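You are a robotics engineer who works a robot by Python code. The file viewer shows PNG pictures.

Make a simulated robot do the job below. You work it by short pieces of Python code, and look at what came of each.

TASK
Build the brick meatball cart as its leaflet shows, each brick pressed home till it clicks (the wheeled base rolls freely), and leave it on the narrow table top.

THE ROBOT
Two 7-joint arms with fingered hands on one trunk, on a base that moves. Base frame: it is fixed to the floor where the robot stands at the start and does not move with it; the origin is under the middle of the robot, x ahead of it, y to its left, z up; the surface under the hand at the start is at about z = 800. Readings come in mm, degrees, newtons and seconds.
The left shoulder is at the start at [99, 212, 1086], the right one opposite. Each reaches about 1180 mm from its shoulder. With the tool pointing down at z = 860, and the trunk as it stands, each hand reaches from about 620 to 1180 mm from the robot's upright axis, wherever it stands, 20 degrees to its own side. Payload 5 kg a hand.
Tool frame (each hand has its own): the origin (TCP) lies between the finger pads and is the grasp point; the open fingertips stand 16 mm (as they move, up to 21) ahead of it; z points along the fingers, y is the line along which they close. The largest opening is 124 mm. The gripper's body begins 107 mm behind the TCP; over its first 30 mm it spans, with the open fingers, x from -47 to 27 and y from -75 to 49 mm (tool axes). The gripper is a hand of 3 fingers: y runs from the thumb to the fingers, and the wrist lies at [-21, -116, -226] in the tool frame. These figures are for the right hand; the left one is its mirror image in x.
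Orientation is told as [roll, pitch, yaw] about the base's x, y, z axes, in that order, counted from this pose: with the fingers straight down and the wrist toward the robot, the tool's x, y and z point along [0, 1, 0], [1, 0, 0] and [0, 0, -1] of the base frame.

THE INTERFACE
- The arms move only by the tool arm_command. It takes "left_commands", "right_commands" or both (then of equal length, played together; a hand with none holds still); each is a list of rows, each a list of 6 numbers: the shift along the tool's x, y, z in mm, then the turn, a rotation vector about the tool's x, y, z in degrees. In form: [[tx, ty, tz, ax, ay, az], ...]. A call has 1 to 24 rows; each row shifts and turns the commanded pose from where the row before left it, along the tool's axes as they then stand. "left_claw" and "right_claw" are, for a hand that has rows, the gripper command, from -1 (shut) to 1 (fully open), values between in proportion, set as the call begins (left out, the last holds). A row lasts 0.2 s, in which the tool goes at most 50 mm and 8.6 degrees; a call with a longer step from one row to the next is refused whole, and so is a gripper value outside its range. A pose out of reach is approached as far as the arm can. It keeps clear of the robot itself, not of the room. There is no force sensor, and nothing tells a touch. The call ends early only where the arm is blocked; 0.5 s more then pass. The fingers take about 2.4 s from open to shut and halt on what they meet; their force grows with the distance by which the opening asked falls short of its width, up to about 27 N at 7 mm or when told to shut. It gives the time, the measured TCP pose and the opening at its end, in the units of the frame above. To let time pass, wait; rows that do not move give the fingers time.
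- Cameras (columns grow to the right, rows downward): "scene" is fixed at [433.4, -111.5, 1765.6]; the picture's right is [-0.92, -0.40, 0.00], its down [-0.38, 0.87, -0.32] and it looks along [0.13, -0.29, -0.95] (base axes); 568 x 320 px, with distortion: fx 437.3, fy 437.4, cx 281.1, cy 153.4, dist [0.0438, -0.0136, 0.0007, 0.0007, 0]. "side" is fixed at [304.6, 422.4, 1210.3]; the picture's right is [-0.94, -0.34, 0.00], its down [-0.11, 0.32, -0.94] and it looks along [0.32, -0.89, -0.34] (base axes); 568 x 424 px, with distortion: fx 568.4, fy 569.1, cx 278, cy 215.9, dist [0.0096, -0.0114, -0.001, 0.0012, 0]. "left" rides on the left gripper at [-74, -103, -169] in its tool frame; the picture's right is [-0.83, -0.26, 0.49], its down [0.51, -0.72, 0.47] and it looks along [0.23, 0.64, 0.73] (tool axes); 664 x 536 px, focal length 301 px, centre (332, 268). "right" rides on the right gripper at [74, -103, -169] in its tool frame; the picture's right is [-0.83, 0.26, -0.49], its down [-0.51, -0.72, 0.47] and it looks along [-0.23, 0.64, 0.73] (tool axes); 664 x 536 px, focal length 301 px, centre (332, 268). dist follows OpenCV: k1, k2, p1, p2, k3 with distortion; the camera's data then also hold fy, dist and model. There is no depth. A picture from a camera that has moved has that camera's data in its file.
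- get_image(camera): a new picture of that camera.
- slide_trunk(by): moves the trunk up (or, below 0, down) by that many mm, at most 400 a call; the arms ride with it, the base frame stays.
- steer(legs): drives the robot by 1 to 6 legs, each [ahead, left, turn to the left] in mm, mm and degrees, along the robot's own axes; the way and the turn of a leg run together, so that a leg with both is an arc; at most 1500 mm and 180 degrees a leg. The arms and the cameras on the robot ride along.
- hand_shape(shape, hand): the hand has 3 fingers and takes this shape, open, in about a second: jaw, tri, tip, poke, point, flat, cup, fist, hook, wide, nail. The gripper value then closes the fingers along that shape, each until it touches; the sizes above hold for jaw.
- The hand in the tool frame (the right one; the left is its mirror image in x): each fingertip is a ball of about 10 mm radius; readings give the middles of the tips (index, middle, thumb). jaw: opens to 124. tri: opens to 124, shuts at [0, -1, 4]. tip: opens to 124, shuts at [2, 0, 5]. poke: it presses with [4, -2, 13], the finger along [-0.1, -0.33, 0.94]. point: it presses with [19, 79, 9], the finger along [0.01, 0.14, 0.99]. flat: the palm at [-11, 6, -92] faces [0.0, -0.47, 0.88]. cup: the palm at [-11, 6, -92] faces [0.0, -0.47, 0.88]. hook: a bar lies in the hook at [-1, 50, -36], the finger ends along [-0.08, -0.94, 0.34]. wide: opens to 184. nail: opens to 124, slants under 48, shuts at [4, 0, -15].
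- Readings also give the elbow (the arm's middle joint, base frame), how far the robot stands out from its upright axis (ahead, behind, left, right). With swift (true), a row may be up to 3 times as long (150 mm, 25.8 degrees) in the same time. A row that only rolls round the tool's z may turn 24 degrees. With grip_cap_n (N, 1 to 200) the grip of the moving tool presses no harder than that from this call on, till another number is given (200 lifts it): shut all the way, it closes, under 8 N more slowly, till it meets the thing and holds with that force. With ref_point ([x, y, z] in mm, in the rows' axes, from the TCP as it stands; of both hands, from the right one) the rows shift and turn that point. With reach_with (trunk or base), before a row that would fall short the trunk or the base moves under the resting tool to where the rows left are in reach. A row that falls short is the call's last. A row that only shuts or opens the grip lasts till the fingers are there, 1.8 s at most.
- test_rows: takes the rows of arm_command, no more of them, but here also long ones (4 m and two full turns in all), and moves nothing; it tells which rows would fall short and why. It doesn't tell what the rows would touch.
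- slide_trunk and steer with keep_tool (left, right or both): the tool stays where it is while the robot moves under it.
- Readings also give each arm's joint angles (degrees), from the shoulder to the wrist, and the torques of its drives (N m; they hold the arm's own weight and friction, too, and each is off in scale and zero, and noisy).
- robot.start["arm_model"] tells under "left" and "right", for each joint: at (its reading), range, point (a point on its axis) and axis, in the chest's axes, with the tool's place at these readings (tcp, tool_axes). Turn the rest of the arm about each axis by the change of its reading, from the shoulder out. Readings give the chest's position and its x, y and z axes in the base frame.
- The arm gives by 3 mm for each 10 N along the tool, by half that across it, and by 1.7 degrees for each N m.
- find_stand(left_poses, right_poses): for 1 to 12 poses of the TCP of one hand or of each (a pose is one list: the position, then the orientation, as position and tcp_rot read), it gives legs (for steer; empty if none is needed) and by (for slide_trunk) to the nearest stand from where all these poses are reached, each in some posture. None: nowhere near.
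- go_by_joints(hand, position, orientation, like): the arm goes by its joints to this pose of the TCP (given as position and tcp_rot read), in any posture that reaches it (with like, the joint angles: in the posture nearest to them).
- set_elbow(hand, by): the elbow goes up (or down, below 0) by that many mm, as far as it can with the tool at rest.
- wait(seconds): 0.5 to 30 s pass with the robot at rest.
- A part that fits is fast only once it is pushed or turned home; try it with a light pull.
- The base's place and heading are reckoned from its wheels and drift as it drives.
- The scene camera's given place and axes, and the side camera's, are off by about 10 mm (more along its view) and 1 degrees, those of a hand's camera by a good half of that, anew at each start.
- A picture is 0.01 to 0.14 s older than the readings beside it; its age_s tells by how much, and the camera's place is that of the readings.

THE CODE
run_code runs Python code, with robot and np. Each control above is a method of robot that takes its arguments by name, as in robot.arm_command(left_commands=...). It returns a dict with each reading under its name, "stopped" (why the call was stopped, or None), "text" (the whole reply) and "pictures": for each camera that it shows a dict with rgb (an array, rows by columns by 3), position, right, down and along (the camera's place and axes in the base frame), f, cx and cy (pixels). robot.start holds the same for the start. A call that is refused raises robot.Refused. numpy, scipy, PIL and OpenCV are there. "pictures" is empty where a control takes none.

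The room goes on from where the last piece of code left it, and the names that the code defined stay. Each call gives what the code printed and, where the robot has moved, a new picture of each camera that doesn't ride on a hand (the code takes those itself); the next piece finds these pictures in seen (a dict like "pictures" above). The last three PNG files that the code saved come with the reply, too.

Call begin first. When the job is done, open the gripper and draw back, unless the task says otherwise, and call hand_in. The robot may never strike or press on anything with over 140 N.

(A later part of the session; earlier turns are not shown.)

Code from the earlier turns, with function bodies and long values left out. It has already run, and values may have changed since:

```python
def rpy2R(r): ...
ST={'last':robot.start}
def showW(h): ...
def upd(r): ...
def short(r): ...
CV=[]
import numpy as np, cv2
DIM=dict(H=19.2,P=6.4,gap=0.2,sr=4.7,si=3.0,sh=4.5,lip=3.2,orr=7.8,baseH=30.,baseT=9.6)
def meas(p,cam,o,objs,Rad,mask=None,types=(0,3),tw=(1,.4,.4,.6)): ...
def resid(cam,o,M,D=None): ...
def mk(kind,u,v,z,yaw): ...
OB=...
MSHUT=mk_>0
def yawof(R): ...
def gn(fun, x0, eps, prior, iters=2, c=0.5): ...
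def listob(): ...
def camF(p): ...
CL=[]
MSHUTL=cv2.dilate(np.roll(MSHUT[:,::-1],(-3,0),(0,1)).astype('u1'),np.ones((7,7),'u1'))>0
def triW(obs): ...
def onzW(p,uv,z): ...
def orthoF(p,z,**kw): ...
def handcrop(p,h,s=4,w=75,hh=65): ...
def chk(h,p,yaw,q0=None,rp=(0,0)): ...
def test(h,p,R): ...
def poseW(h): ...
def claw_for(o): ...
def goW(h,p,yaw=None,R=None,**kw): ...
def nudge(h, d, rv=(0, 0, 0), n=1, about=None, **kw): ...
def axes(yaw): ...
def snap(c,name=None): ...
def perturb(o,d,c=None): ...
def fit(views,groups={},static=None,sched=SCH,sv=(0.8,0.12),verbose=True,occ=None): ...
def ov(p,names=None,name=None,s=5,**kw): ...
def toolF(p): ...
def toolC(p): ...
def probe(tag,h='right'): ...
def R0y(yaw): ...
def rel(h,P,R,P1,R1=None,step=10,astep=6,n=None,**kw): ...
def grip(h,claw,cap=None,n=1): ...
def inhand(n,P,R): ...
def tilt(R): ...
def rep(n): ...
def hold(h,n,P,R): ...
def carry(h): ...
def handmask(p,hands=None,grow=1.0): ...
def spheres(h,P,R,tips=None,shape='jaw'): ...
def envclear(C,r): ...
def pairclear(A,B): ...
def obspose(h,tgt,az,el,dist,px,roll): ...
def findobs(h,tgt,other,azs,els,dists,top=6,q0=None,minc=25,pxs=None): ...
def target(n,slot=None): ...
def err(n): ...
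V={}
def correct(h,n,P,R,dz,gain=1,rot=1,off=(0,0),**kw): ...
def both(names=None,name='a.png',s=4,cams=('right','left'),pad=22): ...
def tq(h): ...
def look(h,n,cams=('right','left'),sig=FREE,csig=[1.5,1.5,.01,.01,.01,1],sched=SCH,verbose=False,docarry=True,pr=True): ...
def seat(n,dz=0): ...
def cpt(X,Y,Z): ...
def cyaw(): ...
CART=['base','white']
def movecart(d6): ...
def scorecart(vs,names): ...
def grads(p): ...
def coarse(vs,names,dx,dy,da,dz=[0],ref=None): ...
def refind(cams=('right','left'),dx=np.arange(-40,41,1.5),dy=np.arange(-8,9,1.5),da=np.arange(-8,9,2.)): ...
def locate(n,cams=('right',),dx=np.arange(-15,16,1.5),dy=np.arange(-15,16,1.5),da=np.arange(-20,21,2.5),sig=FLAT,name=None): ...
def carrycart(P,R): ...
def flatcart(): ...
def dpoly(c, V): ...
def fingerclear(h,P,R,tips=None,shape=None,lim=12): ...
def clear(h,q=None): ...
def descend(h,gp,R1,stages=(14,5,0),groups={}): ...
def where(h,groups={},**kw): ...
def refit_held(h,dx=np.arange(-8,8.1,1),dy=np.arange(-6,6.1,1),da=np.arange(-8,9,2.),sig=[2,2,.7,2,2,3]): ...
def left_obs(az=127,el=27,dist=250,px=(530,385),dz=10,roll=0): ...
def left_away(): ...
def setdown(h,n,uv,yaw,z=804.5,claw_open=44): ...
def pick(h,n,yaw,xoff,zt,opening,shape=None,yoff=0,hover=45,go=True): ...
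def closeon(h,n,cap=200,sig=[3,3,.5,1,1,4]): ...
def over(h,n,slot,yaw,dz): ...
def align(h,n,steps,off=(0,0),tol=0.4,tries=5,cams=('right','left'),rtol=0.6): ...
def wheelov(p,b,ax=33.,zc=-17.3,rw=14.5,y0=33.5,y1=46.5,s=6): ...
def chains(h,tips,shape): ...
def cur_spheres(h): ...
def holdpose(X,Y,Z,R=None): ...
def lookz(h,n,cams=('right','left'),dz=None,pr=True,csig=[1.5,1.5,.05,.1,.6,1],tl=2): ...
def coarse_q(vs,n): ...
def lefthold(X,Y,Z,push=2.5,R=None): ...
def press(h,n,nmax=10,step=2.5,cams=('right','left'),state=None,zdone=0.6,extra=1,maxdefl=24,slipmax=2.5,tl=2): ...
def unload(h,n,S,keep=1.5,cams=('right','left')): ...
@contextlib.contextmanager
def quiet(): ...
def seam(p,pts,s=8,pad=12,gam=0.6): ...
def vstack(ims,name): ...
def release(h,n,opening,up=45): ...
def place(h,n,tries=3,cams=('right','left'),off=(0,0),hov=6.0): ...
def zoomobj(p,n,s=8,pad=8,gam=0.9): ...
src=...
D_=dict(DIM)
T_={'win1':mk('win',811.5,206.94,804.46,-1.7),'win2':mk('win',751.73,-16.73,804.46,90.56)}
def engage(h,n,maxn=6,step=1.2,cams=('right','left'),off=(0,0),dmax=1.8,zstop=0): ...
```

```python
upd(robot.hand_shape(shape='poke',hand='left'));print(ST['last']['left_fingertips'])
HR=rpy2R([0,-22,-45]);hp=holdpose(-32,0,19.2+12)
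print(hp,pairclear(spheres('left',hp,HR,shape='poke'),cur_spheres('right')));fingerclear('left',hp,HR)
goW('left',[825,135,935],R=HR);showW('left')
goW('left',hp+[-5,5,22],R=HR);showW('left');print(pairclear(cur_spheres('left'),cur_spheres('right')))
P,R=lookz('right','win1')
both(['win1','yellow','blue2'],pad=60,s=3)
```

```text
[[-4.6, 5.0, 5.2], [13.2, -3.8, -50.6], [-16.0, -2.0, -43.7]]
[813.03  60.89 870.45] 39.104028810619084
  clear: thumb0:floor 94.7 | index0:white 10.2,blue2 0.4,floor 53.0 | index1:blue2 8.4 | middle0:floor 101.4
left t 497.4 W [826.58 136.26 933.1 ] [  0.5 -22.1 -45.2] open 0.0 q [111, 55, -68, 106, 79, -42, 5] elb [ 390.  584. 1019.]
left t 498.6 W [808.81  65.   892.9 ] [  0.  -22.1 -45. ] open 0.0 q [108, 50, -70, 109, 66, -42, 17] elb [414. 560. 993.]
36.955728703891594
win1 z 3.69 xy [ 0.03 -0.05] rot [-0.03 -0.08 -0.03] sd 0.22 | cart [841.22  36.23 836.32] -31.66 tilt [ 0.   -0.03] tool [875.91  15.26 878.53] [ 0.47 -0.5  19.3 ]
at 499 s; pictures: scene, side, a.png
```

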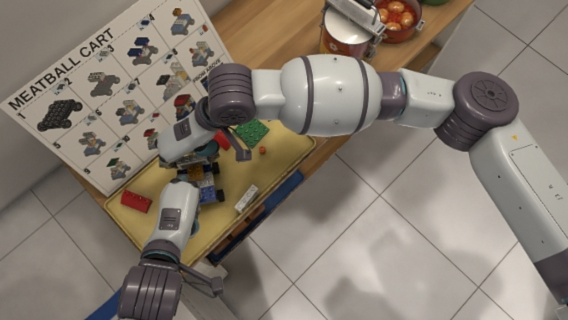

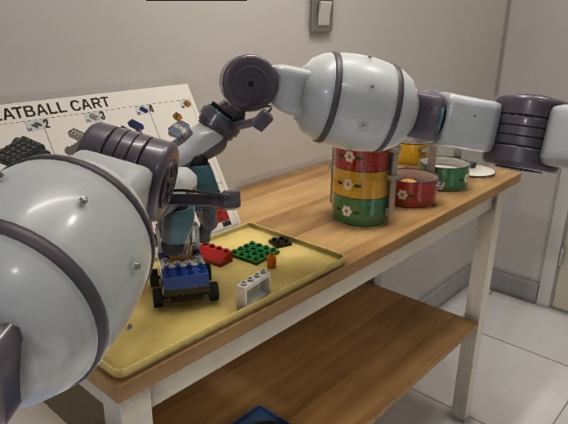

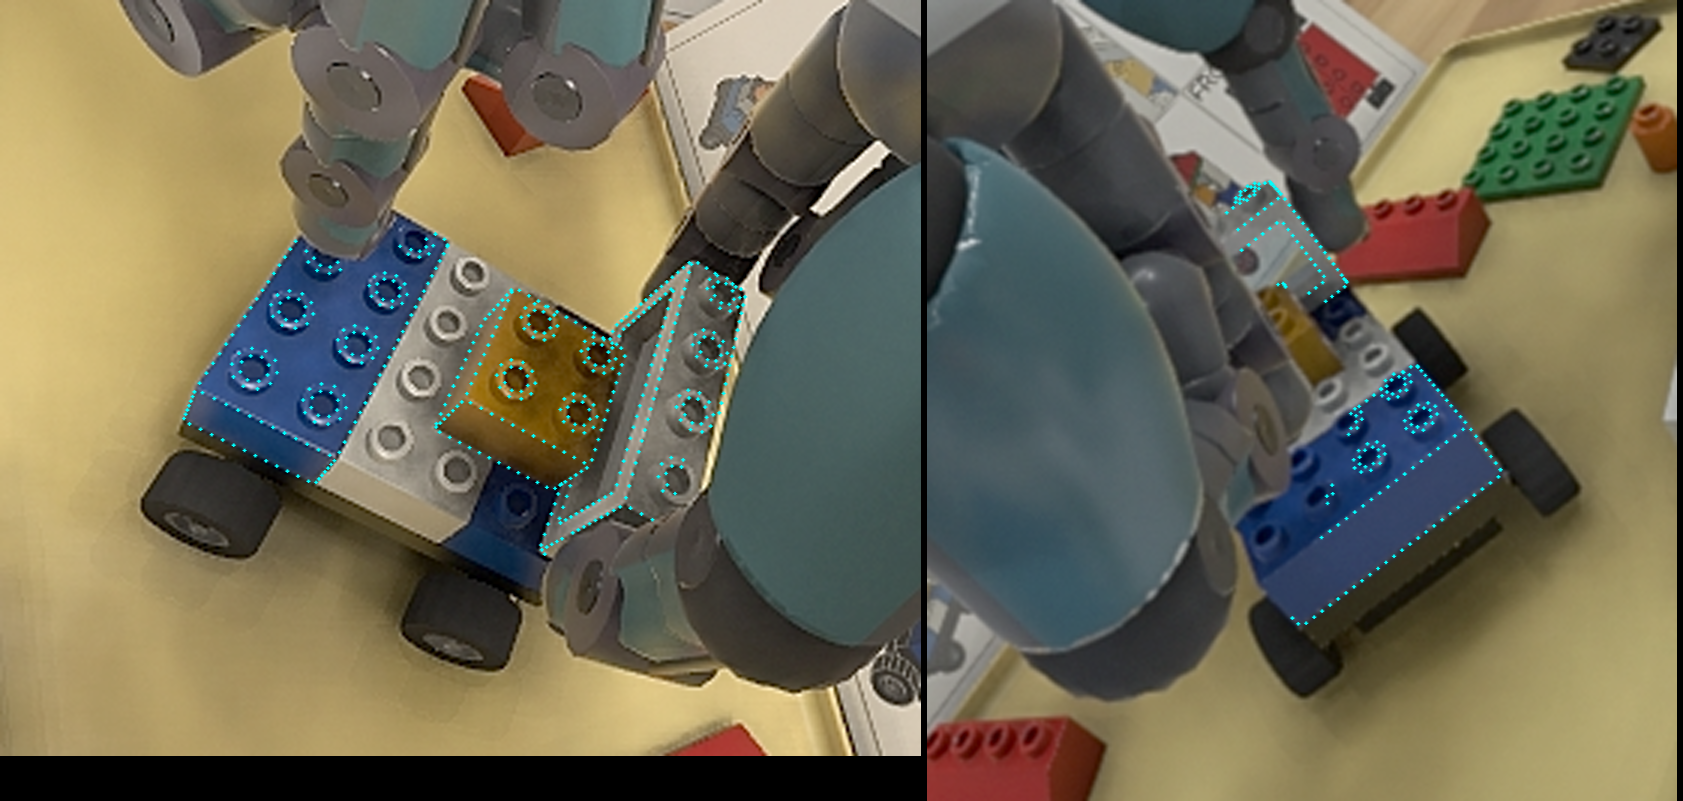

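```python
def lefthold(X,Y,Z,push=2.0,step=1.5):
    Pl,Rl=toolF(V['left']);hp=holdpose(X,Y,Z,Rl)
    rel('left',Pl,Rl,hp+[0,0,7],step=8);Pl,Rl,_=where('left')
    rel('left',Pl,Rl,hp+[0,0,2.5],step=8);Pl,Rl,_=where('left');z0=Pl[2];print(' left at',Pl,'want',hp)
    tot=0
    for i in range(7):
        d=(hp-Pl)*0.6*(i<1)
        nudge('left',[d[0],d[1],-step]);tot+=step;Pl,Rl,_=where('left');print('  left',Pl,'defl',round(tot-(z0-Pl[2]),1),ST['last']['left_fingertips'][0])
        if tot-(z0-Pl[2])>push:break
lefthold(-32,0,19.2+12)
P,R=look('right','win1',sig=[1,1,.3,.3,1,.5]);P,R=lookz('right','win1');both(['win1','yellow','blue2'],pad=60,s=3)
```

```text
left at [814.15  57.2  872.7 ] want [814.83  57.52 870.15]
  left [815.58  57.16 871.11] defl -0.1 [-3.8, 1.4, 3.4]
  left [815.19  57.46 870.96] defl 1.3 [-3.8, 1.4, 3.4]
  left [815.33  57.55 871.5 ] defl 3.3 [-3.8, 1.4, 3.4]
win1 err [ 0.15 -0.24  3.74] rot [-0.18  0.55 -0.2 ] sd 0.21,0.32 | cart [840.51  36.68 836.32] -31.64 tool [875.54  15.49 878.57] inhand [ 0.73 -0.68 19.29]
win1 z 3.82 xy [ 0.03 -0.03] rot [ 0.17  0.73 -0.07] sd 0.20 | cart [840.5   36.66 836.32] -31.64 tilt [ 0.   -0.03] tool [875.53  15.49 878.58] [ 0.84 -0.48 19.22]
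at 502 s; pictures: scene, side, a.png
```

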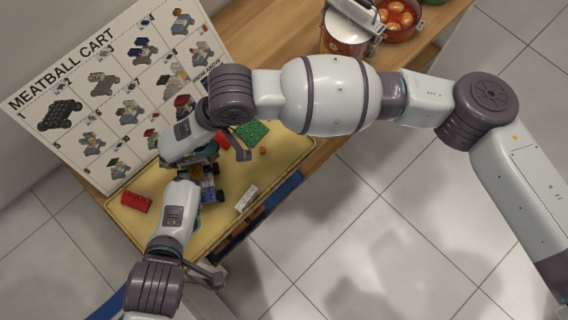

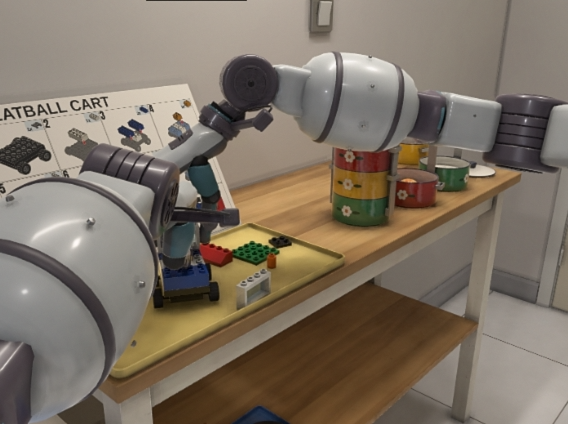

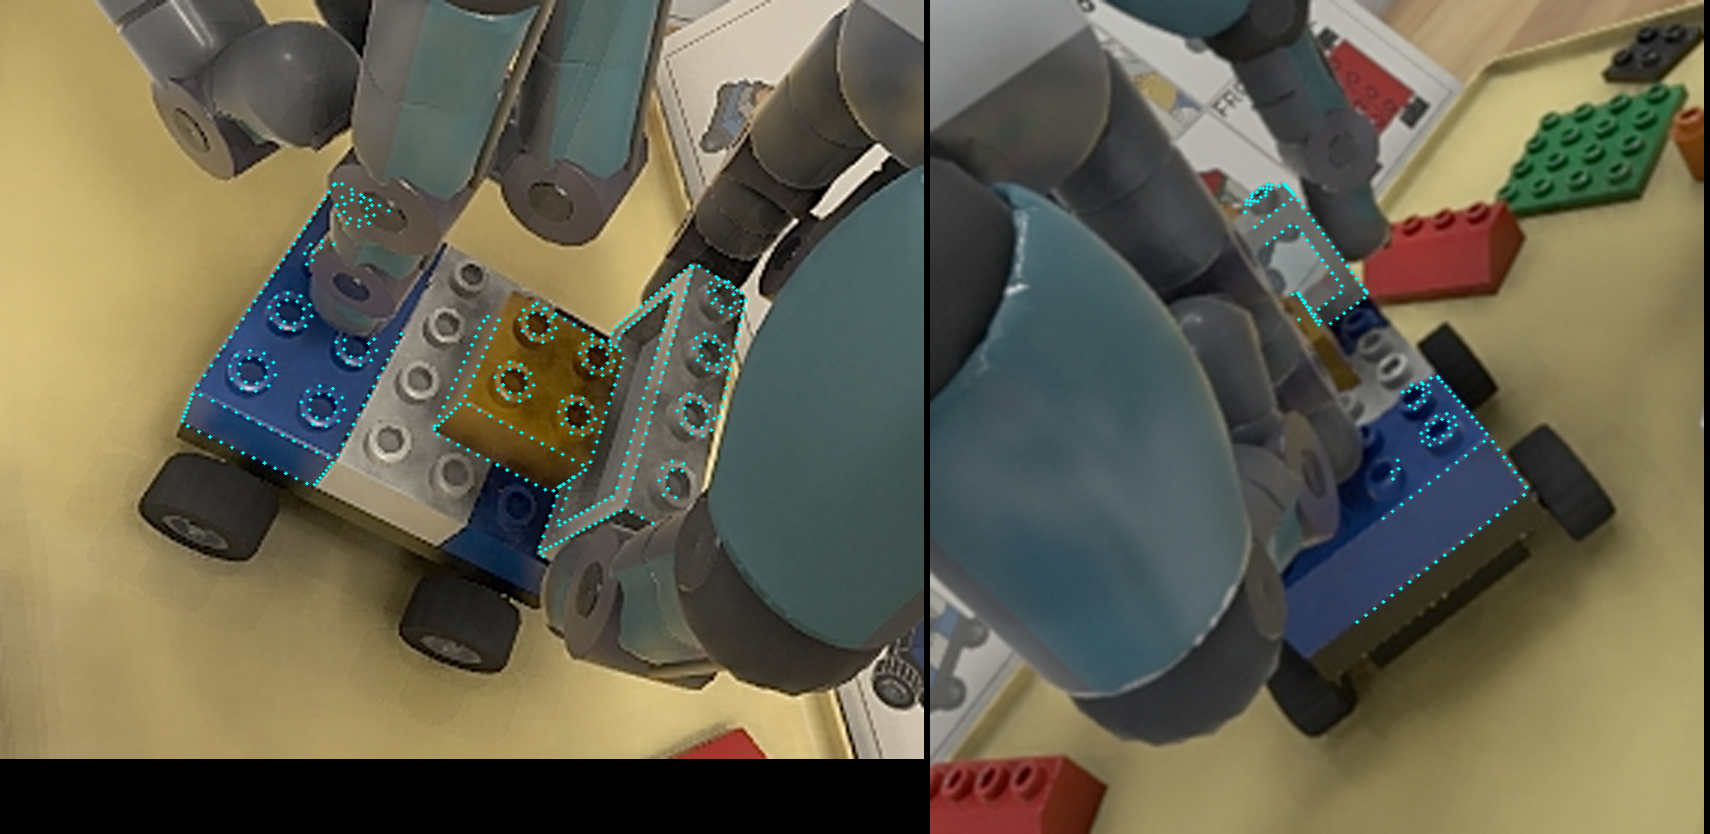

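```python
S=press('right','win1',nmax=9,step=1.8,slipmax=2.5,extra=2)
both(['win1','yellow','blue1'],pad=40,s=4)
```

```text
win1 z 3.71 xy [ 0.03 -0.03] rot [ 0.12  0.47 -0.07] sd 0.21 | cart [840.56  36.59 836.33] -31.67 tilt [ 0.   -0.02] tool [875.39  15.37 878.35] [ 0.73 -0.36 19.11]
     defl 1.6 dtq -2.1 [[-0.3, 36.4, 5.4], [0.2, -40.1, 2.0]]
win1 z 3.49 xy [ 0.04 -0.03] rot [ 0.22  0.16 -0.08] sd 0.21 | cart [840.29  36.78 836.32] -31.68 tilt [ 0.   -0.02] tool [875.    15.59 878.08] [ 0.61 -0.36 19.05]
     defl 3.1 dtq -5.0 [[-0.3, 36.4, 5.4], [-0.7, -40.2, 3.0]]
win1 z 3.37 xy [ 0.04 -0.03] rot [ 0.22  1.74 -0.09] sd 0.20 | cart [840.1   36.89 836.32] -31.62 tilt [ 0.   -0.02] tool [875.41  15.57 877.78] [ 1.18 -0.52 18.88]
     defl 4.6 dtq -7.0 [[-0.3, 36.4, 5.4], [-0.9, -40.4, 2.5]]
win1 z 3.19 xy [ 0.04 -0.02] rot [ 0.15  1.72 -0.11] sd 0.21 | cart [839.97  36.96 836.32] -31.71 tilt [ 0.   -0.02] tool [875.15  15.52 877.52] [ 1.13 -0.42 18.8 ]
     defl 6.1 dtq -8.6 [[-0.3, 36.4, 5.4], [-0.9, -40.4, 2.5]]
win1 z 1.39 xy [ 0.03 -0.03] rot [ 0.3   1.86 -0.14] sd 0.21 | cart [839.94  36.96 836.32] -31.61 tilt [ 0.   -0.02] tool [875.14  15.46 875.64] [ 1.2  -0.33 18.72]
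     defl 6.1 dtq -8.7 [[-0.3, 36.4, 5.4], [-0.9, -40.4, 2.5]]
win1 z 0.64 xy [ 0.03 -0.03] rot [ 0.31  1.67 -0.1 ] sd 0.21 | cart [839.98  37.02 836.32] -31.68 tilt [ 0.   -0.02] tool [875.09  15.47 874.88] [ 1.13 -0.29 18.7 ]
     defl 7.1 dtq -11.1 [[-0.3, 36.4, 5.4], [-0.9, -40.4, 2.5]]
win1 z 0.30 xy [ 0.04 -0.04] rot [ 0.1   0.58 -0.09] sd 0.21 | cart [840.14  36.91 836.32] -31.67 tilt [ 0.   -0.02] tool [875.01  15.55 874.54] [ 0.83 -0.33 18.7 ]
     defl 8.6 dtq -13.5 [[-0.3, 36.4, 5.4], [-0.9, -40.4, 2.5]]
win1 z 0.33 xy [ 0.03 -0.03] rot [ 0.17  0.55 -0.07] sd 0.22 | cart [840.24  36.85 836.32] -31.67 tilt [ 0.   -0.01] tool [875.16  15.61 874.41] [ 0.83 -0.45 18.55]
     defl 10.2 dtq -14.2 [[-0.3, 36.4, 5.4], [-0.9, -40.4, 2.5]]
win1 z 0.30 xy [ 0.02 -0.02] rot [ 0.15  0.57 -0.11] sd 0.21 | cart [840.23  36.85 836.32] -31.66 tilt [ 0.   -0.01] tool [875.2   15.68 874.23] [ 0.85 -0.51 18.4 ]
     defl 11.9 dtq -18.5 [[-0.3, 36.4, 5.4], [-0.9, -40.4, 2.5]]
at 507 s; pictures: scene, side, a.png
```

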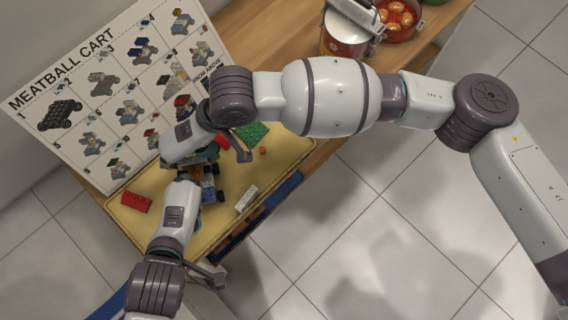

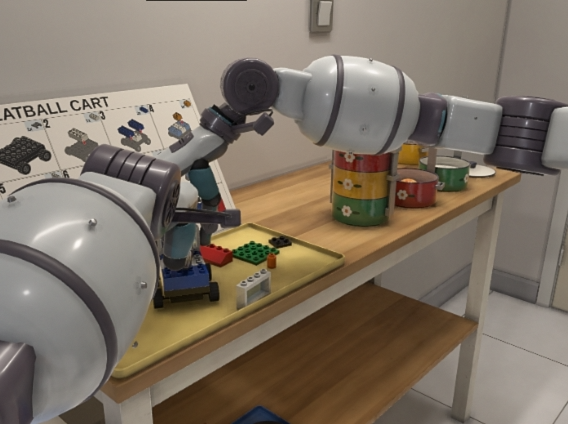

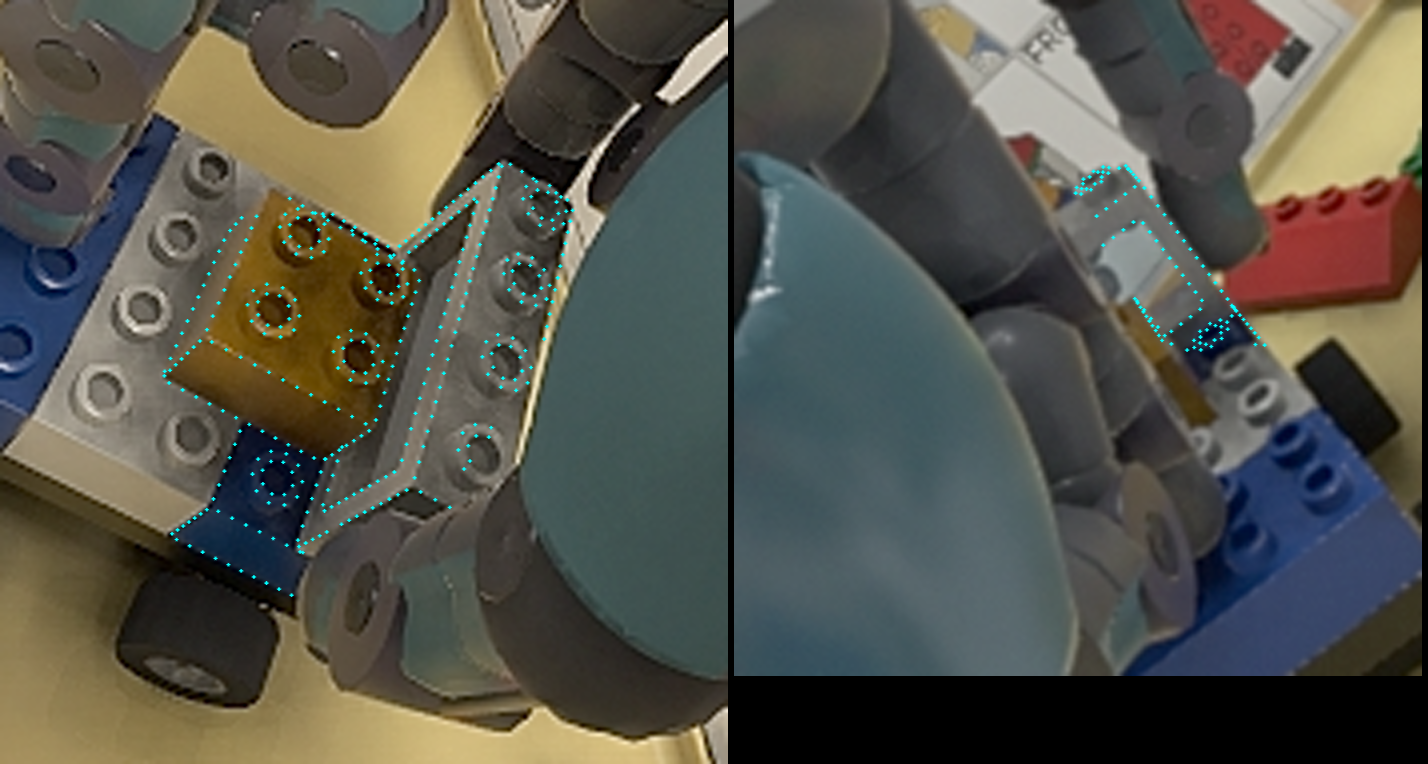

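```python
S['pre']=1.3;unload('right','win1',S,keep=0.8)
nudge('left',[0,0,5],n=4);nudge('left',[-8,8,25],n=4);lookz('right','win1')
goW('left',[835,135,935]);upd(robot.hand_shape(shape='jaw',hand='left'));grip('left',-0.9);left_obs(dz=25)
lookz('right','win1')
release('right','win1',80,up=60)
both(['win1','yellow','blue1'],s=4)
```

```text
win1 z 0.30 xy [ 0.03 -0.04] rot [ 0.06  0.51 -0.09] sd 0.22 | cart [841.02  36.26 836.32] -31.79 tilt [ 0.   -0.01] tool [875.84  14.79 875.07] [ 0.82 -0.22 19.25]
win1 z 0.32 xy [ 0.02 -0.04] rot [-0.04  0.43 -0.05] sd 0.22 | cart [841.34  36.01 836.32] -31.99 tilt [ 0.   -0.01] tool [876.14  14.6  875.03] [ 0.79 -0.41 19.19]
 grip 7.9 [[-8.0, 9.5, 4.6], [15.3, 11.4, 4.5], [0.1, -11.8, 2.5]]
left t 517.2 W [900.93 149.83 920.  ] [-33.1 -44.   -8.7] open 5.4 q [87, 51, -50, 101, 51, -15, 39] elb [354. 569. 897.]
win1 z 0.37 xy [ 0.03 -0.02] rot [-0.04  0.45 -0.04] sd 0.11 | cart [841.46  36.03 836.32] -32.05 tilt [ 0.   -0.02] tool [876.2   14.55 875.14] [ 0.75 -0.35 19.25]
 grip 81.0 [[0.3, 50.1, 5.0], [-13.0, -4.9, -58.0], [-0.3, -51.1, 3.2]]
win1 err [0.26 0.04 0.25] rot [-0.1  -0.   -0.15] sd 0.16,0.34 | cart [841.67  35.84 836.3 ] -31.97 tool [877.06  15.89 934.79]
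at 520 s; pictures: scene, side, a.png
```

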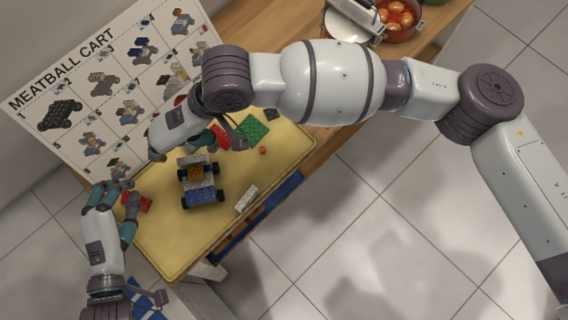

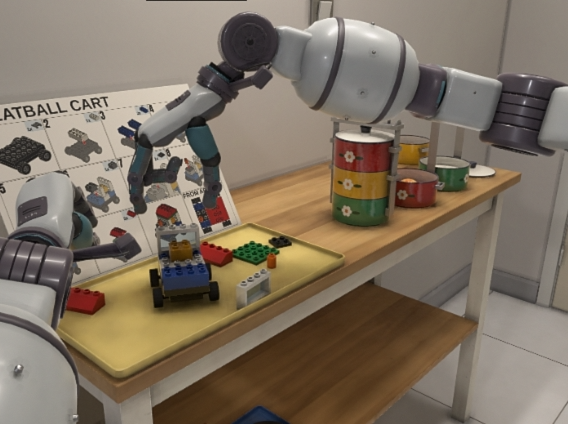

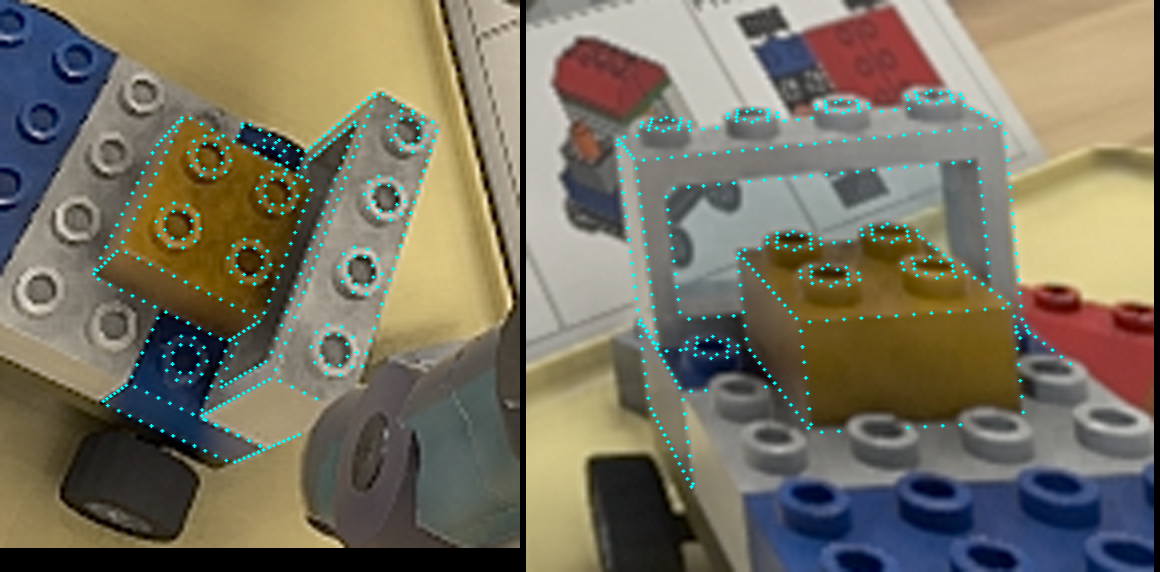

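```python
with quiet():
    left_away()
    goW('right',[790,-10,950],20)
    yw=yawof(OB['win2']['R'])-90
    gp=pick('right','win2',yw,-0.5,39.5,32,'tip',hover=40)
    P,R=descend('right',gp,R0y(yw))
    P,R=closeon('right','win2',cap=12)
    nudge('right',[3,0,18],n=4);nudge('right',[5,0,60],n=5);P,R=refit_held('right',sig=[2,2,.7,5,5,3])
both(['win2'],cams=('right',),s=5,pad=40)
```

```text
left t 523.9 W [ 821.74  467.25 1019.  ] [-33.1 -44.1  -8.6] open 5.4 q [71, 74, -25, 92, 139, -30, -37] elb [204. 666. 988.]
 grip 30.9 [[0.5, 24.5, 5.0], [-12.9, -5.3, -57.4], [0.3, -26.6, 4.0]]
right t 529.4 W [744.45 -12.6  874.5 ] [0.1 0.1 8.3] open 31.0 q [120, 37, -81, 114, 53, -83, 69] elb [ 500. -471. 1049.]
  win2 [743.6  -15.78 804.46] yaw 98.24 tilt [-0. -0.]
  clear: thumb0:win2 7.8,floor 24.5 | index0:win2 6.7,floor 24.5 | index1:win2 11.6 | middle0:floor 86.9
 at [743.98 -16.2  844.31] [-0.23 -0.28  8.31] want [743.67 -16.27 843.96] [153. 999.]
 grip 11.9 [[3.1, 13.7, 5.1], [-12.3, -5.2, -61.5], [0.5, -18.6, 3.0]]
 grip 11.1 [[3.7, 12.3, 5.1], [-13.2, -4.0, -69.9], [0.0, -16.9, 3.3]]
  win2 [743.08 -15.81 804.57] yaw 98.41 tilt [-0.   -0.56]
  inhand [ 0.6  -1.04 39.8 ]
  win2 [750.58 -17.26 882.61] yaw 102.02 tilt [-0.04 -1.19]
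  inhand [ 0.07 -0.46 39.77]
at 537 s; pictures: scene, side, a.png
```

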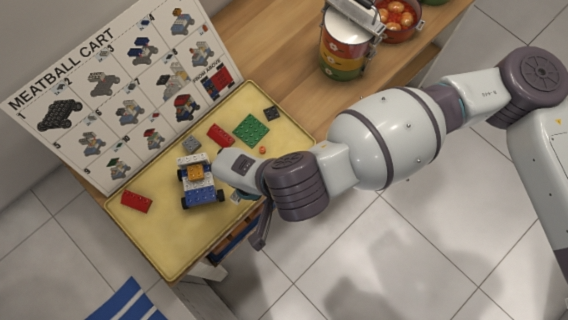

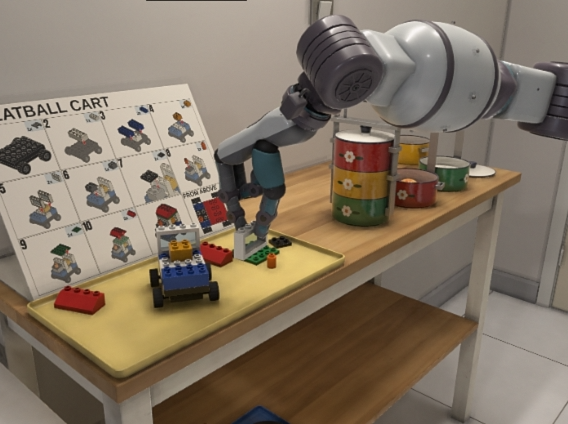

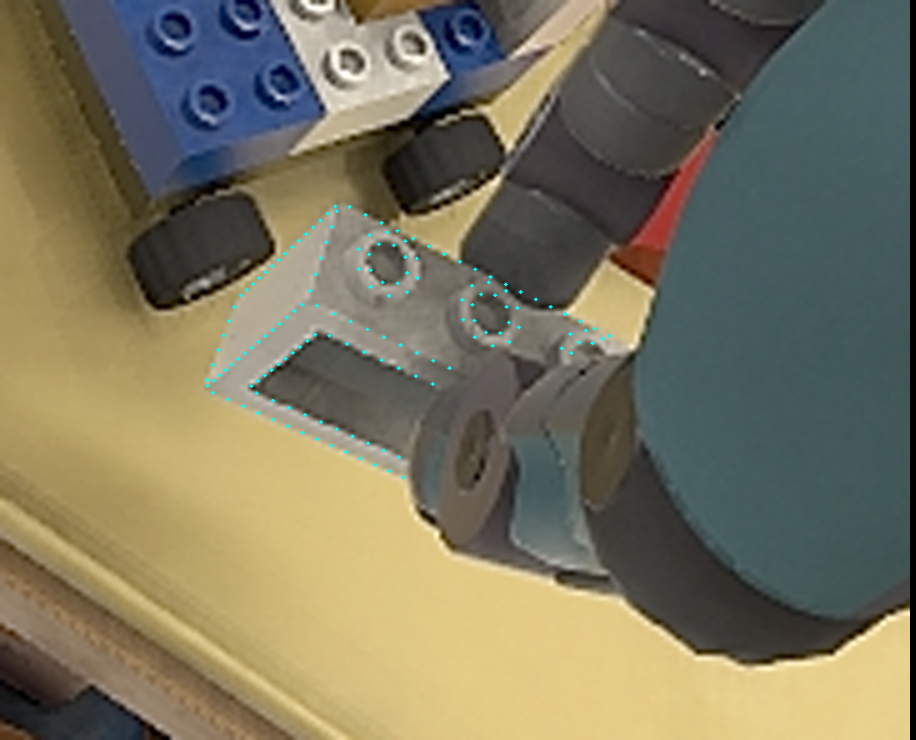

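```python
import inspect
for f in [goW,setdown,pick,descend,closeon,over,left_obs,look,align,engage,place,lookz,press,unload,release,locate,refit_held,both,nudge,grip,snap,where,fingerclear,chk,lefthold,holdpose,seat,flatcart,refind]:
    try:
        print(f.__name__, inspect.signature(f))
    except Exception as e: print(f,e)
showW('right'); showW('left')
listob()
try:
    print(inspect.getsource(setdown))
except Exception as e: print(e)
```

```text
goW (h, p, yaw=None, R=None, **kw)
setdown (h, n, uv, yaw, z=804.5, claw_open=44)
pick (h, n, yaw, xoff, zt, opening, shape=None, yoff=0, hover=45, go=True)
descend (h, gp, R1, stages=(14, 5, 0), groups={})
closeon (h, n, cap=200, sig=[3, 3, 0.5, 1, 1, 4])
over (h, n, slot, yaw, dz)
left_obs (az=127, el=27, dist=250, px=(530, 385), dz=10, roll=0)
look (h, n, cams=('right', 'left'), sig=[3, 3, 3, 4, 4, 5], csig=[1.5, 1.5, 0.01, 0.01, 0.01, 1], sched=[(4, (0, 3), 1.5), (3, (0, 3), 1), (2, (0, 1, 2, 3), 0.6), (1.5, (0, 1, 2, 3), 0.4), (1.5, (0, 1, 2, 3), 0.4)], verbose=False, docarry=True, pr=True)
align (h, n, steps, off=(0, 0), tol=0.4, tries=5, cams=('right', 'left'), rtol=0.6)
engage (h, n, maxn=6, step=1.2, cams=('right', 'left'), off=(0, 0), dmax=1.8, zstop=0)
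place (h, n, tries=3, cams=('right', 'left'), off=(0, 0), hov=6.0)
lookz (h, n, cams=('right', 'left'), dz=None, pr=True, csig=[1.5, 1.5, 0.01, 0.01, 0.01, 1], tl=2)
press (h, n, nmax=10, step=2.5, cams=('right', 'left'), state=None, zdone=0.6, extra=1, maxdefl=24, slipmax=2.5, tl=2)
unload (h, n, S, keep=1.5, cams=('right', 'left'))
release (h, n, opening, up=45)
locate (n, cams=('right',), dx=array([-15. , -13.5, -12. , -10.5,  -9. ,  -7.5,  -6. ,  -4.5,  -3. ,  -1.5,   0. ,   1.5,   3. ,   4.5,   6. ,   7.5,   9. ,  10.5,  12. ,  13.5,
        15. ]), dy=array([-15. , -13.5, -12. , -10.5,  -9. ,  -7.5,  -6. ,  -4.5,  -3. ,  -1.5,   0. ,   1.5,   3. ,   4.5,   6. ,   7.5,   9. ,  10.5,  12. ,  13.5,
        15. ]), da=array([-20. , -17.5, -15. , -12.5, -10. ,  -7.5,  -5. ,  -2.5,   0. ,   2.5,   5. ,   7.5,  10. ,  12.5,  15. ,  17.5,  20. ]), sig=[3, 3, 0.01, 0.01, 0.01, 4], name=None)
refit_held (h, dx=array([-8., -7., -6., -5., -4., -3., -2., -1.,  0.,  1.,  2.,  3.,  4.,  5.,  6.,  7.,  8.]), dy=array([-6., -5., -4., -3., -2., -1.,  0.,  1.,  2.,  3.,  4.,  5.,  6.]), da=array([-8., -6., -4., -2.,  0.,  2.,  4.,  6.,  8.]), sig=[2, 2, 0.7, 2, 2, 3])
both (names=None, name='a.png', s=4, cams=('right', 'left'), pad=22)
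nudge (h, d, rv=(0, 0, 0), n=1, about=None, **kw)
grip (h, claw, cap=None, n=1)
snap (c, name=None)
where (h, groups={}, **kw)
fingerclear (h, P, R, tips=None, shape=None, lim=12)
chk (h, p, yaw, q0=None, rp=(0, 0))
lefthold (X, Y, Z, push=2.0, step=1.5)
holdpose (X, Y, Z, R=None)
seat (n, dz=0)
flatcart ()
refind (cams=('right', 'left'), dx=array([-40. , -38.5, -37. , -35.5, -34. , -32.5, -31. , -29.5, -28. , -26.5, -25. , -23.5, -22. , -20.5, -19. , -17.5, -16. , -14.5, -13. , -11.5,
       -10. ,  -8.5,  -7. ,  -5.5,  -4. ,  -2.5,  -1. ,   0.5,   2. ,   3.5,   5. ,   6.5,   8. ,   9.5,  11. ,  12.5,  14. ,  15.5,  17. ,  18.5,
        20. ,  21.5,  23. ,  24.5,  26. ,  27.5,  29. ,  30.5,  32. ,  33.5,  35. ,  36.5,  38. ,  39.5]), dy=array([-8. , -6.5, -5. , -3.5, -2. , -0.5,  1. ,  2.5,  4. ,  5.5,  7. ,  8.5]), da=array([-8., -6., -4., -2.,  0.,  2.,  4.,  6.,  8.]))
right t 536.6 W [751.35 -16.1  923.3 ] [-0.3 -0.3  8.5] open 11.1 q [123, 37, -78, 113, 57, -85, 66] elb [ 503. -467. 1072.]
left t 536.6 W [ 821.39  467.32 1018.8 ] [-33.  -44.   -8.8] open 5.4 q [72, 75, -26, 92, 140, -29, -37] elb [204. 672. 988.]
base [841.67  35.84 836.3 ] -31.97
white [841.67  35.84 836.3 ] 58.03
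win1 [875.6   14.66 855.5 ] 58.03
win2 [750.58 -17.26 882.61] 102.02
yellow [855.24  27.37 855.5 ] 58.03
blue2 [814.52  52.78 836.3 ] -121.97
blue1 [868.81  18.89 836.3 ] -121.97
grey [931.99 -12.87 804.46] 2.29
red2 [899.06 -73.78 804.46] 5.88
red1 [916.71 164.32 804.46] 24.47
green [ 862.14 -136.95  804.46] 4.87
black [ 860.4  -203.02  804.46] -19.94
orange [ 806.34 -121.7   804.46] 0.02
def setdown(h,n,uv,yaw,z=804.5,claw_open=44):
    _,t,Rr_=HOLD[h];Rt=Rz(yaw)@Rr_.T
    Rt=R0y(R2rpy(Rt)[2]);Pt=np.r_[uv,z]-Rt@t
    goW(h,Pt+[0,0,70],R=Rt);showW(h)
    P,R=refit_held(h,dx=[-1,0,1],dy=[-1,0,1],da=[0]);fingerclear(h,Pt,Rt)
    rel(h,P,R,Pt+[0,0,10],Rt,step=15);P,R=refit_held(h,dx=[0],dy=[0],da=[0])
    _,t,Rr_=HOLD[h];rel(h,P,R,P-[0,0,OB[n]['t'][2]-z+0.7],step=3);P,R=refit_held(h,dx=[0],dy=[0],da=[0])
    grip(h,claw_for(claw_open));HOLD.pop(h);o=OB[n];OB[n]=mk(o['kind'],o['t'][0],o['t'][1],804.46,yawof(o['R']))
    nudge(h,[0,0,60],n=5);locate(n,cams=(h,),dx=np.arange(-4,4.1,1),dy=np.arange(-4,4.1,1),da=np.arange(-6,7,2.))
at 537 s; pictures: none, as the robot has not moved
```

```python
goW('right',[752,-10,955],8)
goW('right',[780,100,955],45);showW('right')
setdown('right','win2',(798,150),156,claw_open=32)
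both(['win2'],'a.png',cams=('right',))
```

```text
right t 539.0 W [779.93 102.22 954.2 ] [ 0.2  0.3 45.1] open 10.3 q [123, 26, -75, 98, 73, -70, 27] elb [ 543. -389. 1079.]
right t 540.3 W [798.22 150.05 914.6 ] [-0.1 -0.3 62.3] open 10.3 q [121, 20, -76, 88, 82, -65, 4] elb [ 559. -344. 1049.]
 coarse win2 [ 1. -1.  0.  0.] 983.0 564.0
 fit {'win2': ['148:0.12']}
   p d [-0.1  -1.59 -0.2  -1.22  0.22 -3.22] sd [0.36 0.33 0.62 0.37 0.42 0.48]
   dv [[-0.71, -0.73, -1.34, -0.01, 0.19, -0.03]]
  win2 [797.23 148.39 873.76] yaw 152.86 tilt [-0.25 -0.26]
  inhand [ 0.46 -0.98 40.02]
  clear: thumb0:floor 25.7 | thumb2:win2 9.3 | index0:floor 24.7 | index2:win2 10.5 | index3:win2 9.8 | middle0:win2 -8.4,floor 101.0 | middle1:win2 -11.8 | middle2:win2 -4.7
 coarse win2 [0. 0. 0. 0.] 627.0 627.0
 fit {'win2': ['145:0.10']}
   p d [ 0.24 -0.25 -0.07  0.05  0.27  1.97] sd [0.39 0.36 0.62 0.38 0.43 0.48]
   dv [[-0.31, -0.73, -1.33, 0.02, 0.14, 0.0]]
  win2 [798.8  149.8  812.36] yaw 154.7 tilt [-0.41 -0.15]
  inhand [ 0.12 -1.08 40.11]
 coarse win2 [0. 0. 0. 0.] 829.0 829.0
 fit {'win2': ['142:0.09']}
   p d [-0.11 -0.02 -0.01 -0.09  0.13 -0.05] sd [0.4  0.36 0.62 0.4  0.45 0.47]
   dv [[-0.16, -0.8, -0.37, -0.01, 0.02, -0.02]]
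  win2 [798.42 149.81 804.29] yaw 154.73 tilt [-0.62 -0.11]
  inhand [ 0.21 -1.15 40.11]
 grip 32.1 [[1.2, 25.7, 5.5], [-11.8, -2.4, -59.1], [0.1, -27.2, 4.5]]
 coarse win2 [ 1.  1.  0. -2.] 1227.0 640.0
 fit {'win2': ['189:0.11']}
   win2 d [ 0.51  0.11 -0.   -0.   -0.    0.49] sd [0.2  0.17 0.01 0.01 0.01 0.3 ]
   dv [[-0.05, -1.88, -0.76, -0.12, 0.1, -0.05]]
  win2 [797.6  149.44 804.46] yaw 153.23 tilt [-0. -0.]
at 546 s; pictures: scene, side, a.png
```

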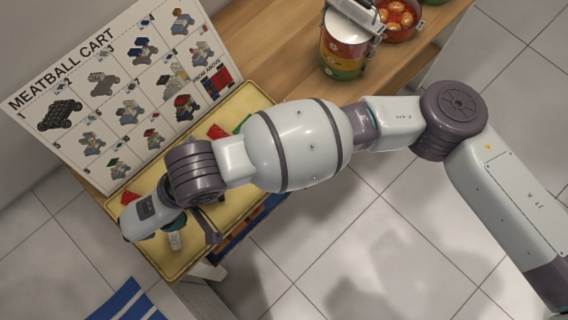

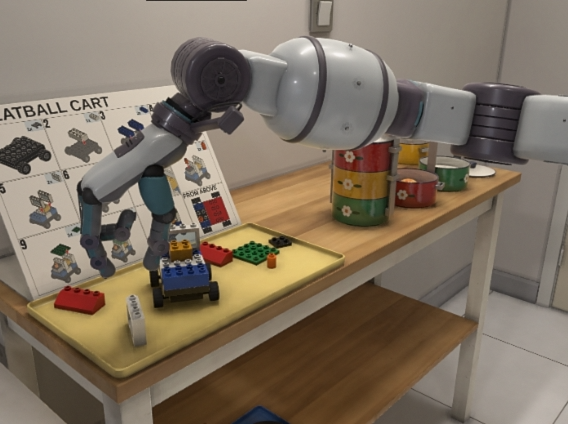

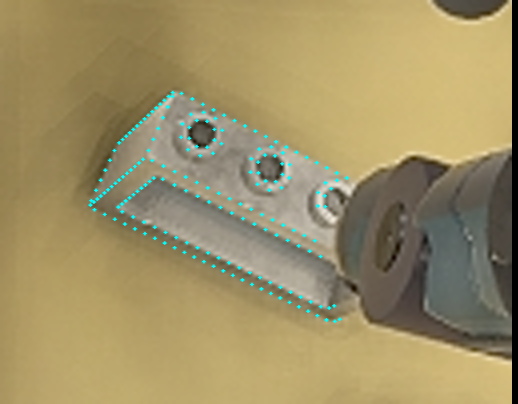

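```python
yw=yawof(OB['win2']['R'])-180
nudge('right',[0,0,15],n=2)
gp=pick('right','win2',yw,0,19,80,'tip',hover=65)
yw=yawof(OB['win2']['R'])-180
P,R=descend('right',gp,R0y(yw),stages=(35,16,6,0))
both(['win2'],'a.png',cams=('right',))
```

```text
grip 81.9 [[-0.5, 49.6, 5.7], [-12.2, -4.1, -57.6], [0.1, -51.3, 3.4]]
right t 551.8 W [797.69 150.04 879.1 ] [  0.2  -0.2 -26.8] open 81.9 q [126, 8, -88, 89, 54, -102, 103] elb [ 573. -245. 1084.]
 coarse win2 [0. 0. 0. 0.] 1383.0 940.0
 fit {'win2': ['233:0.12']}
   win2 d [-0.3   0.2  -0.   -0.   -0.    0.14] sd [0.25 0.27 0.01 0.01 0.01 0.22]
   dv [[-0.85, -0.4, 0.98, -0.07, 0.03, -0.06]]
  win2 [797.3  149.64 804.46] yaw 153.37 tilt [-0. -0.]
  clear: thumb0:win2 8.5,rim 10.0,floor 4.6 | thumb1:rim 8.6 | index0:win2 7.8,floor 3.3 | index1:win2 11.8 | middle0:floor 66.6 | middle2:win2 10.6
 at [797.18 150.01 824.29] [  0.21   0.13 -26.91] want [797.3  149.64 823.46] [170. 126.]
at 555 s; pictures: scene, side, a.png
```

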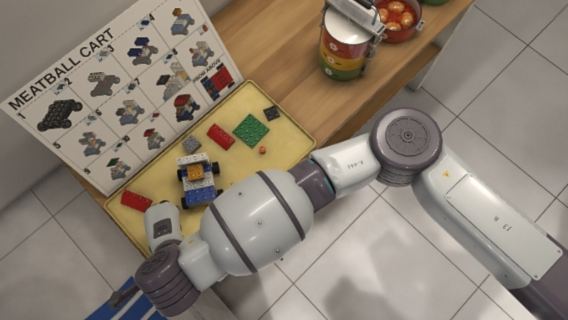

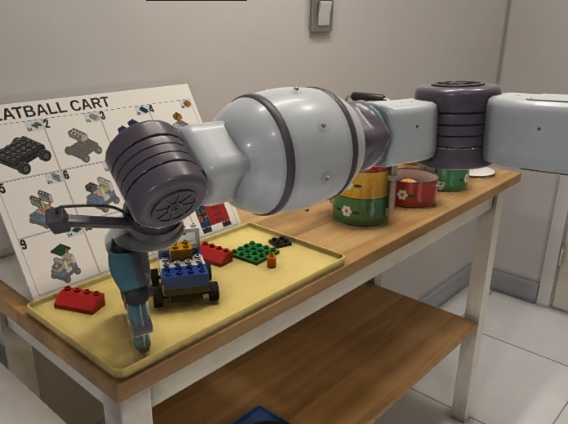

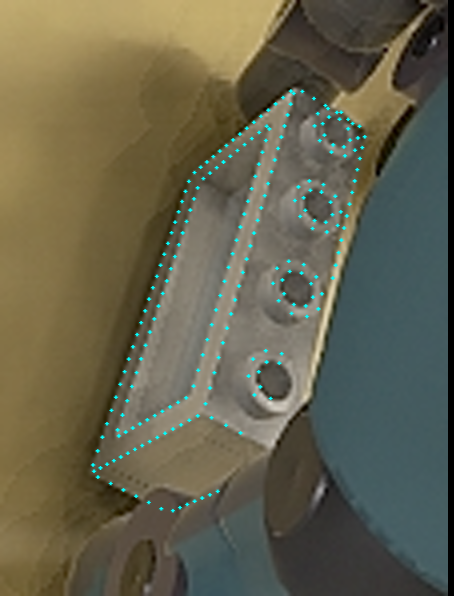

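```python
closeon('right','win2')
nudge('right',[0,0,25],n=4);nudge('right',[0,0,95],n=5)
refit_held('right',dx=[-1,0,1],dy=[-1,0,1],da=[0])
goW('right',[815,90,945],20)
over('right','win2','winF',cyaw(),55)
left_obs(dz=30)
look('right','win2')
both(CART+['win2'],'a.png',s=3)
```

```text
grip 60.6 [[-0.1, 41.5, 4.1], [-11.5, -4.7, -62.2], [-0.1, -37.8, 3.1]]
 grip 56.4 [[1.2, 40.9, 5.3], [-12.4, -3.2, -69.7], [-0.1, -36.0, 3.2]]
 coarse win2 [-3.  0.  0.  0.] 1515.0 669.0
 fit {'win2': ['213:0.14']}
   p d [ 0.63 -0.04  0.19 -0.11 -0.56  0.49] sd [0.41 0.44 0.45 0.29 0.36 0.21]
   dv [[-1.34, -0.85, -0.25, -0.07, 0.1, -0.1]]
  win2 [800.63 148.47 804.43] yaw 153.78 tilt [-0.05 -0.63]
  inhand [-0.01  3.98 19.79]
 coarse win2 [0. 0. 0. 0.] 1581.0 1202.0
 fit {'win2': ['206:0.12']}
   p d [ 0.07  0.06  0.19 -0.19 -0.1   0.02] sd [0.46 0.49 0.56 0.3  0.4  0.22]
   dv [[-0.67, 0.29, -0.66, 0.09, 0.09, -0.03]]
  win2 [802.05 148.1  924.31] yaw 153.9 tilt [-0.16 -0.63]
  inhand [ 0.09  3.99 19.57]
right t 564.1 W [832.87  34.33 930.3 ] [ 0.2 -0.3 58. ] open 55.9 q [124, 31, -79, 89, 88, -63, 0] elb [ 526. -424. 1079.]
[115. 188.]
left t 567.8 W [899.48 150.96 927.8 ] [-32.8 -44.4  -9.3] open 5.4 q [88, 52, -52, 101, 52, -14, 40] elb [358. 574. 906.]
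win2 err [-0.12 -3.06 55.59] rot [ 0.39 -0.21 -1.13] sd 0.19,0.37 | cart [841.85  36.01 836.3 ] -31.97 tool [831.48  34.68 930.04] inhand [-0.01  3.51 18.96]
at 568 s; pictures: scene, side, a.png
```

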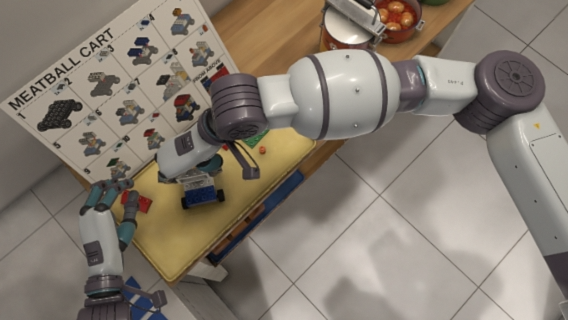

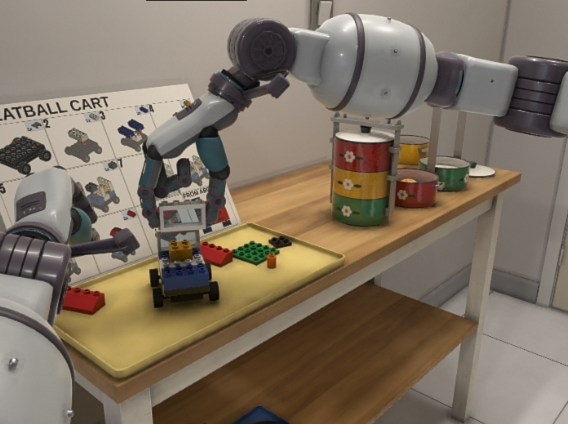

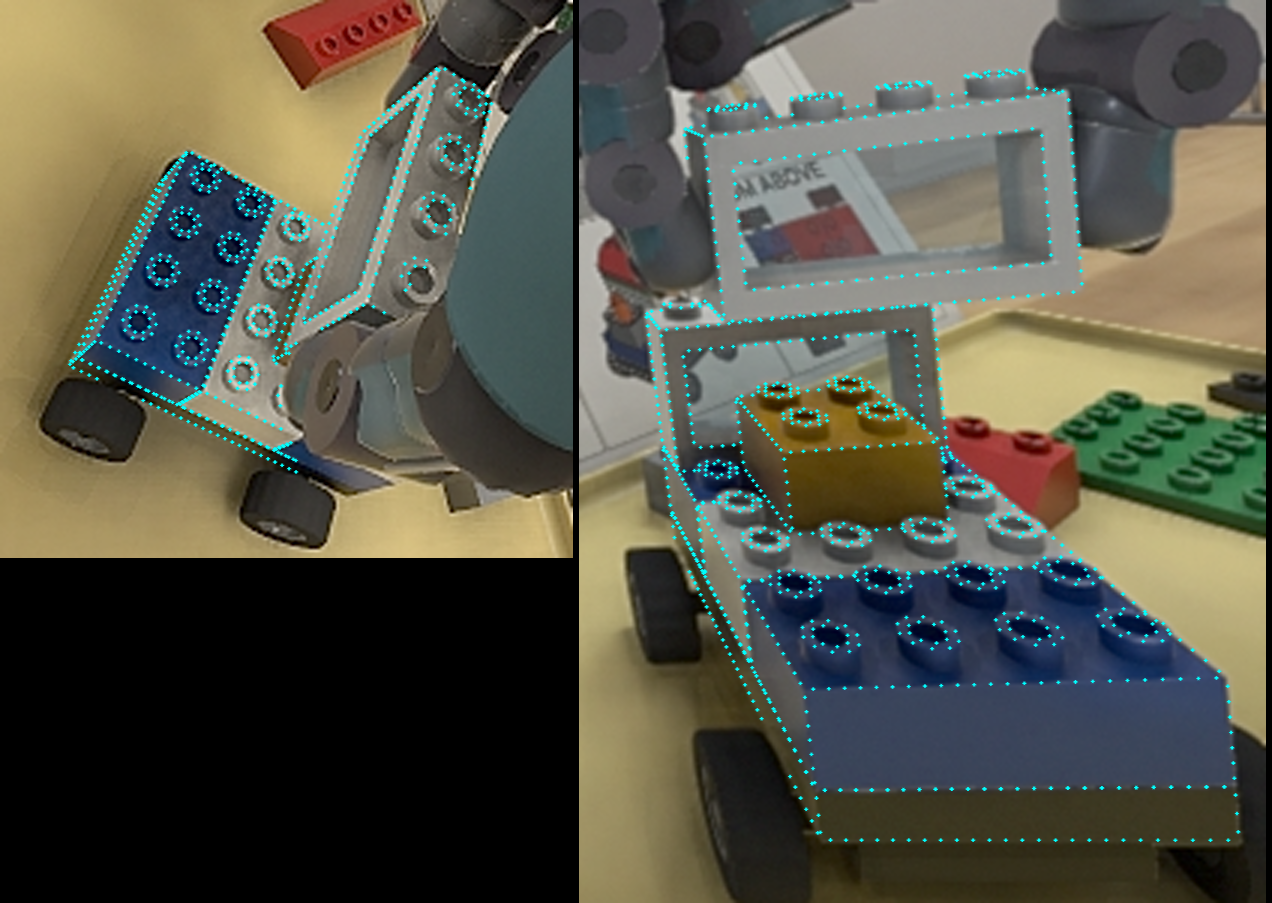

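```python
P,R=align('right','win2',[35,18,8],off=(-2,0),tol=0.5,tries=3)
P,R=align('right','win2',[6.2],off=(-0.25,0),tol=0.35,tries=6,rtol=0.7)
both(CART+['win2'],'a.png',s=4)
```

```text
win2 err [-0.12 -3.07 55.59] rot [ 0.39 -0.21 -1.13] sd 0.18,0.37 | cart [841.85  36.01 836.3 ] -31.96 tool [831.47  34.68 930.04] inhand [-0.01  3.51 18.96]
win2 err [-1.41 -0.73 33.51] rot [-0.17 -0.3   0.83] sd 0.17,0.36 | cart [841.79  36.02 836.3 ] -31.95 tool [831.48  37.95 907.74] inhand [-0.51  3.2  18.7 ]
win2 err [-0.95  0.63 18.1 ] rot [-0.09 -0.22  0.38] sd 0.17,0.35 | cart [841.73  36.05 836.31] -31.97 tool [832.49  38.86 892.41] inhand [-0.5   3.24 18.79]
win2 err [-2.89 -0.45  7.37] rot [-0.17 -0.1   0.38] sd 0.17,0.35 | cart [841.76  36.18 836.31] -31.97 tool [830.33  39.07 881.86] inhand [-0.45  3.28 18.96]
win2 err [-1.77 -0.75  8.51] rot [-0.15 -0.16  0.4 ] sd 0.17,0.35 | cart [841.8   36.24 836.31] -31.97 tool [831.05  38.27 883.11] inhand [-0.56  3.35 19.07]
win2 err [-2.41  0.89  8.52] rot [-0.13 -0.12  0.41] sd 0.17,0.35 | cart [841.79  36.13 836.31] -31.96 tool [831.4   39.85 882.99] inhand [-0.5   3.35 18.94]
win2 err [-1.36 -0.35  8.4 ] rot [-0.12 -0.32  0.37] sd 0.16,0.35 | cart [841.68  36.21 836.31] -31.99 tool [831.51  38.42 882.81] inhand [-0.52  3.27 18.88]
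win2 err [-1.36 -0.35  8.4 ] rot [-0.12 -0.32  0.36] sd 0.16,0.35 | cart [841.68  36.21 836.31] -31.98 tool [831.51  38.42 882.81] inhand [-0.52  3.28 18.89]
win2 err [-1.23  0.59  6.17] rot [-0.14 -0.03  0.34] sd 0.16,0.35 | cart [841.81  36.   836.31] -31.91 tool [832.35  38.86 880.62] inhand [-0.45  3.25 18.93]
win2 err [-0.23  0.39  7.35] rot [-0.09 -0.26  0.35] sd 0.16,0.34 | cart [841.73  36.16 836.31] -31.92 tool [832.92  38.38 881.75] inhand [-0.52  3.28 18.87]
win2 err [-0.17  0.34  5.83] rot [-0.09 -0.23  0.32] sd 0.16,0.34 | cart [841.74  36.15 836.31] -31.90 tool [832.96  38.26 880.25] inhand [-0.51  3.28 18.89]
at 574 s; pictures: scene, side, a.png
```

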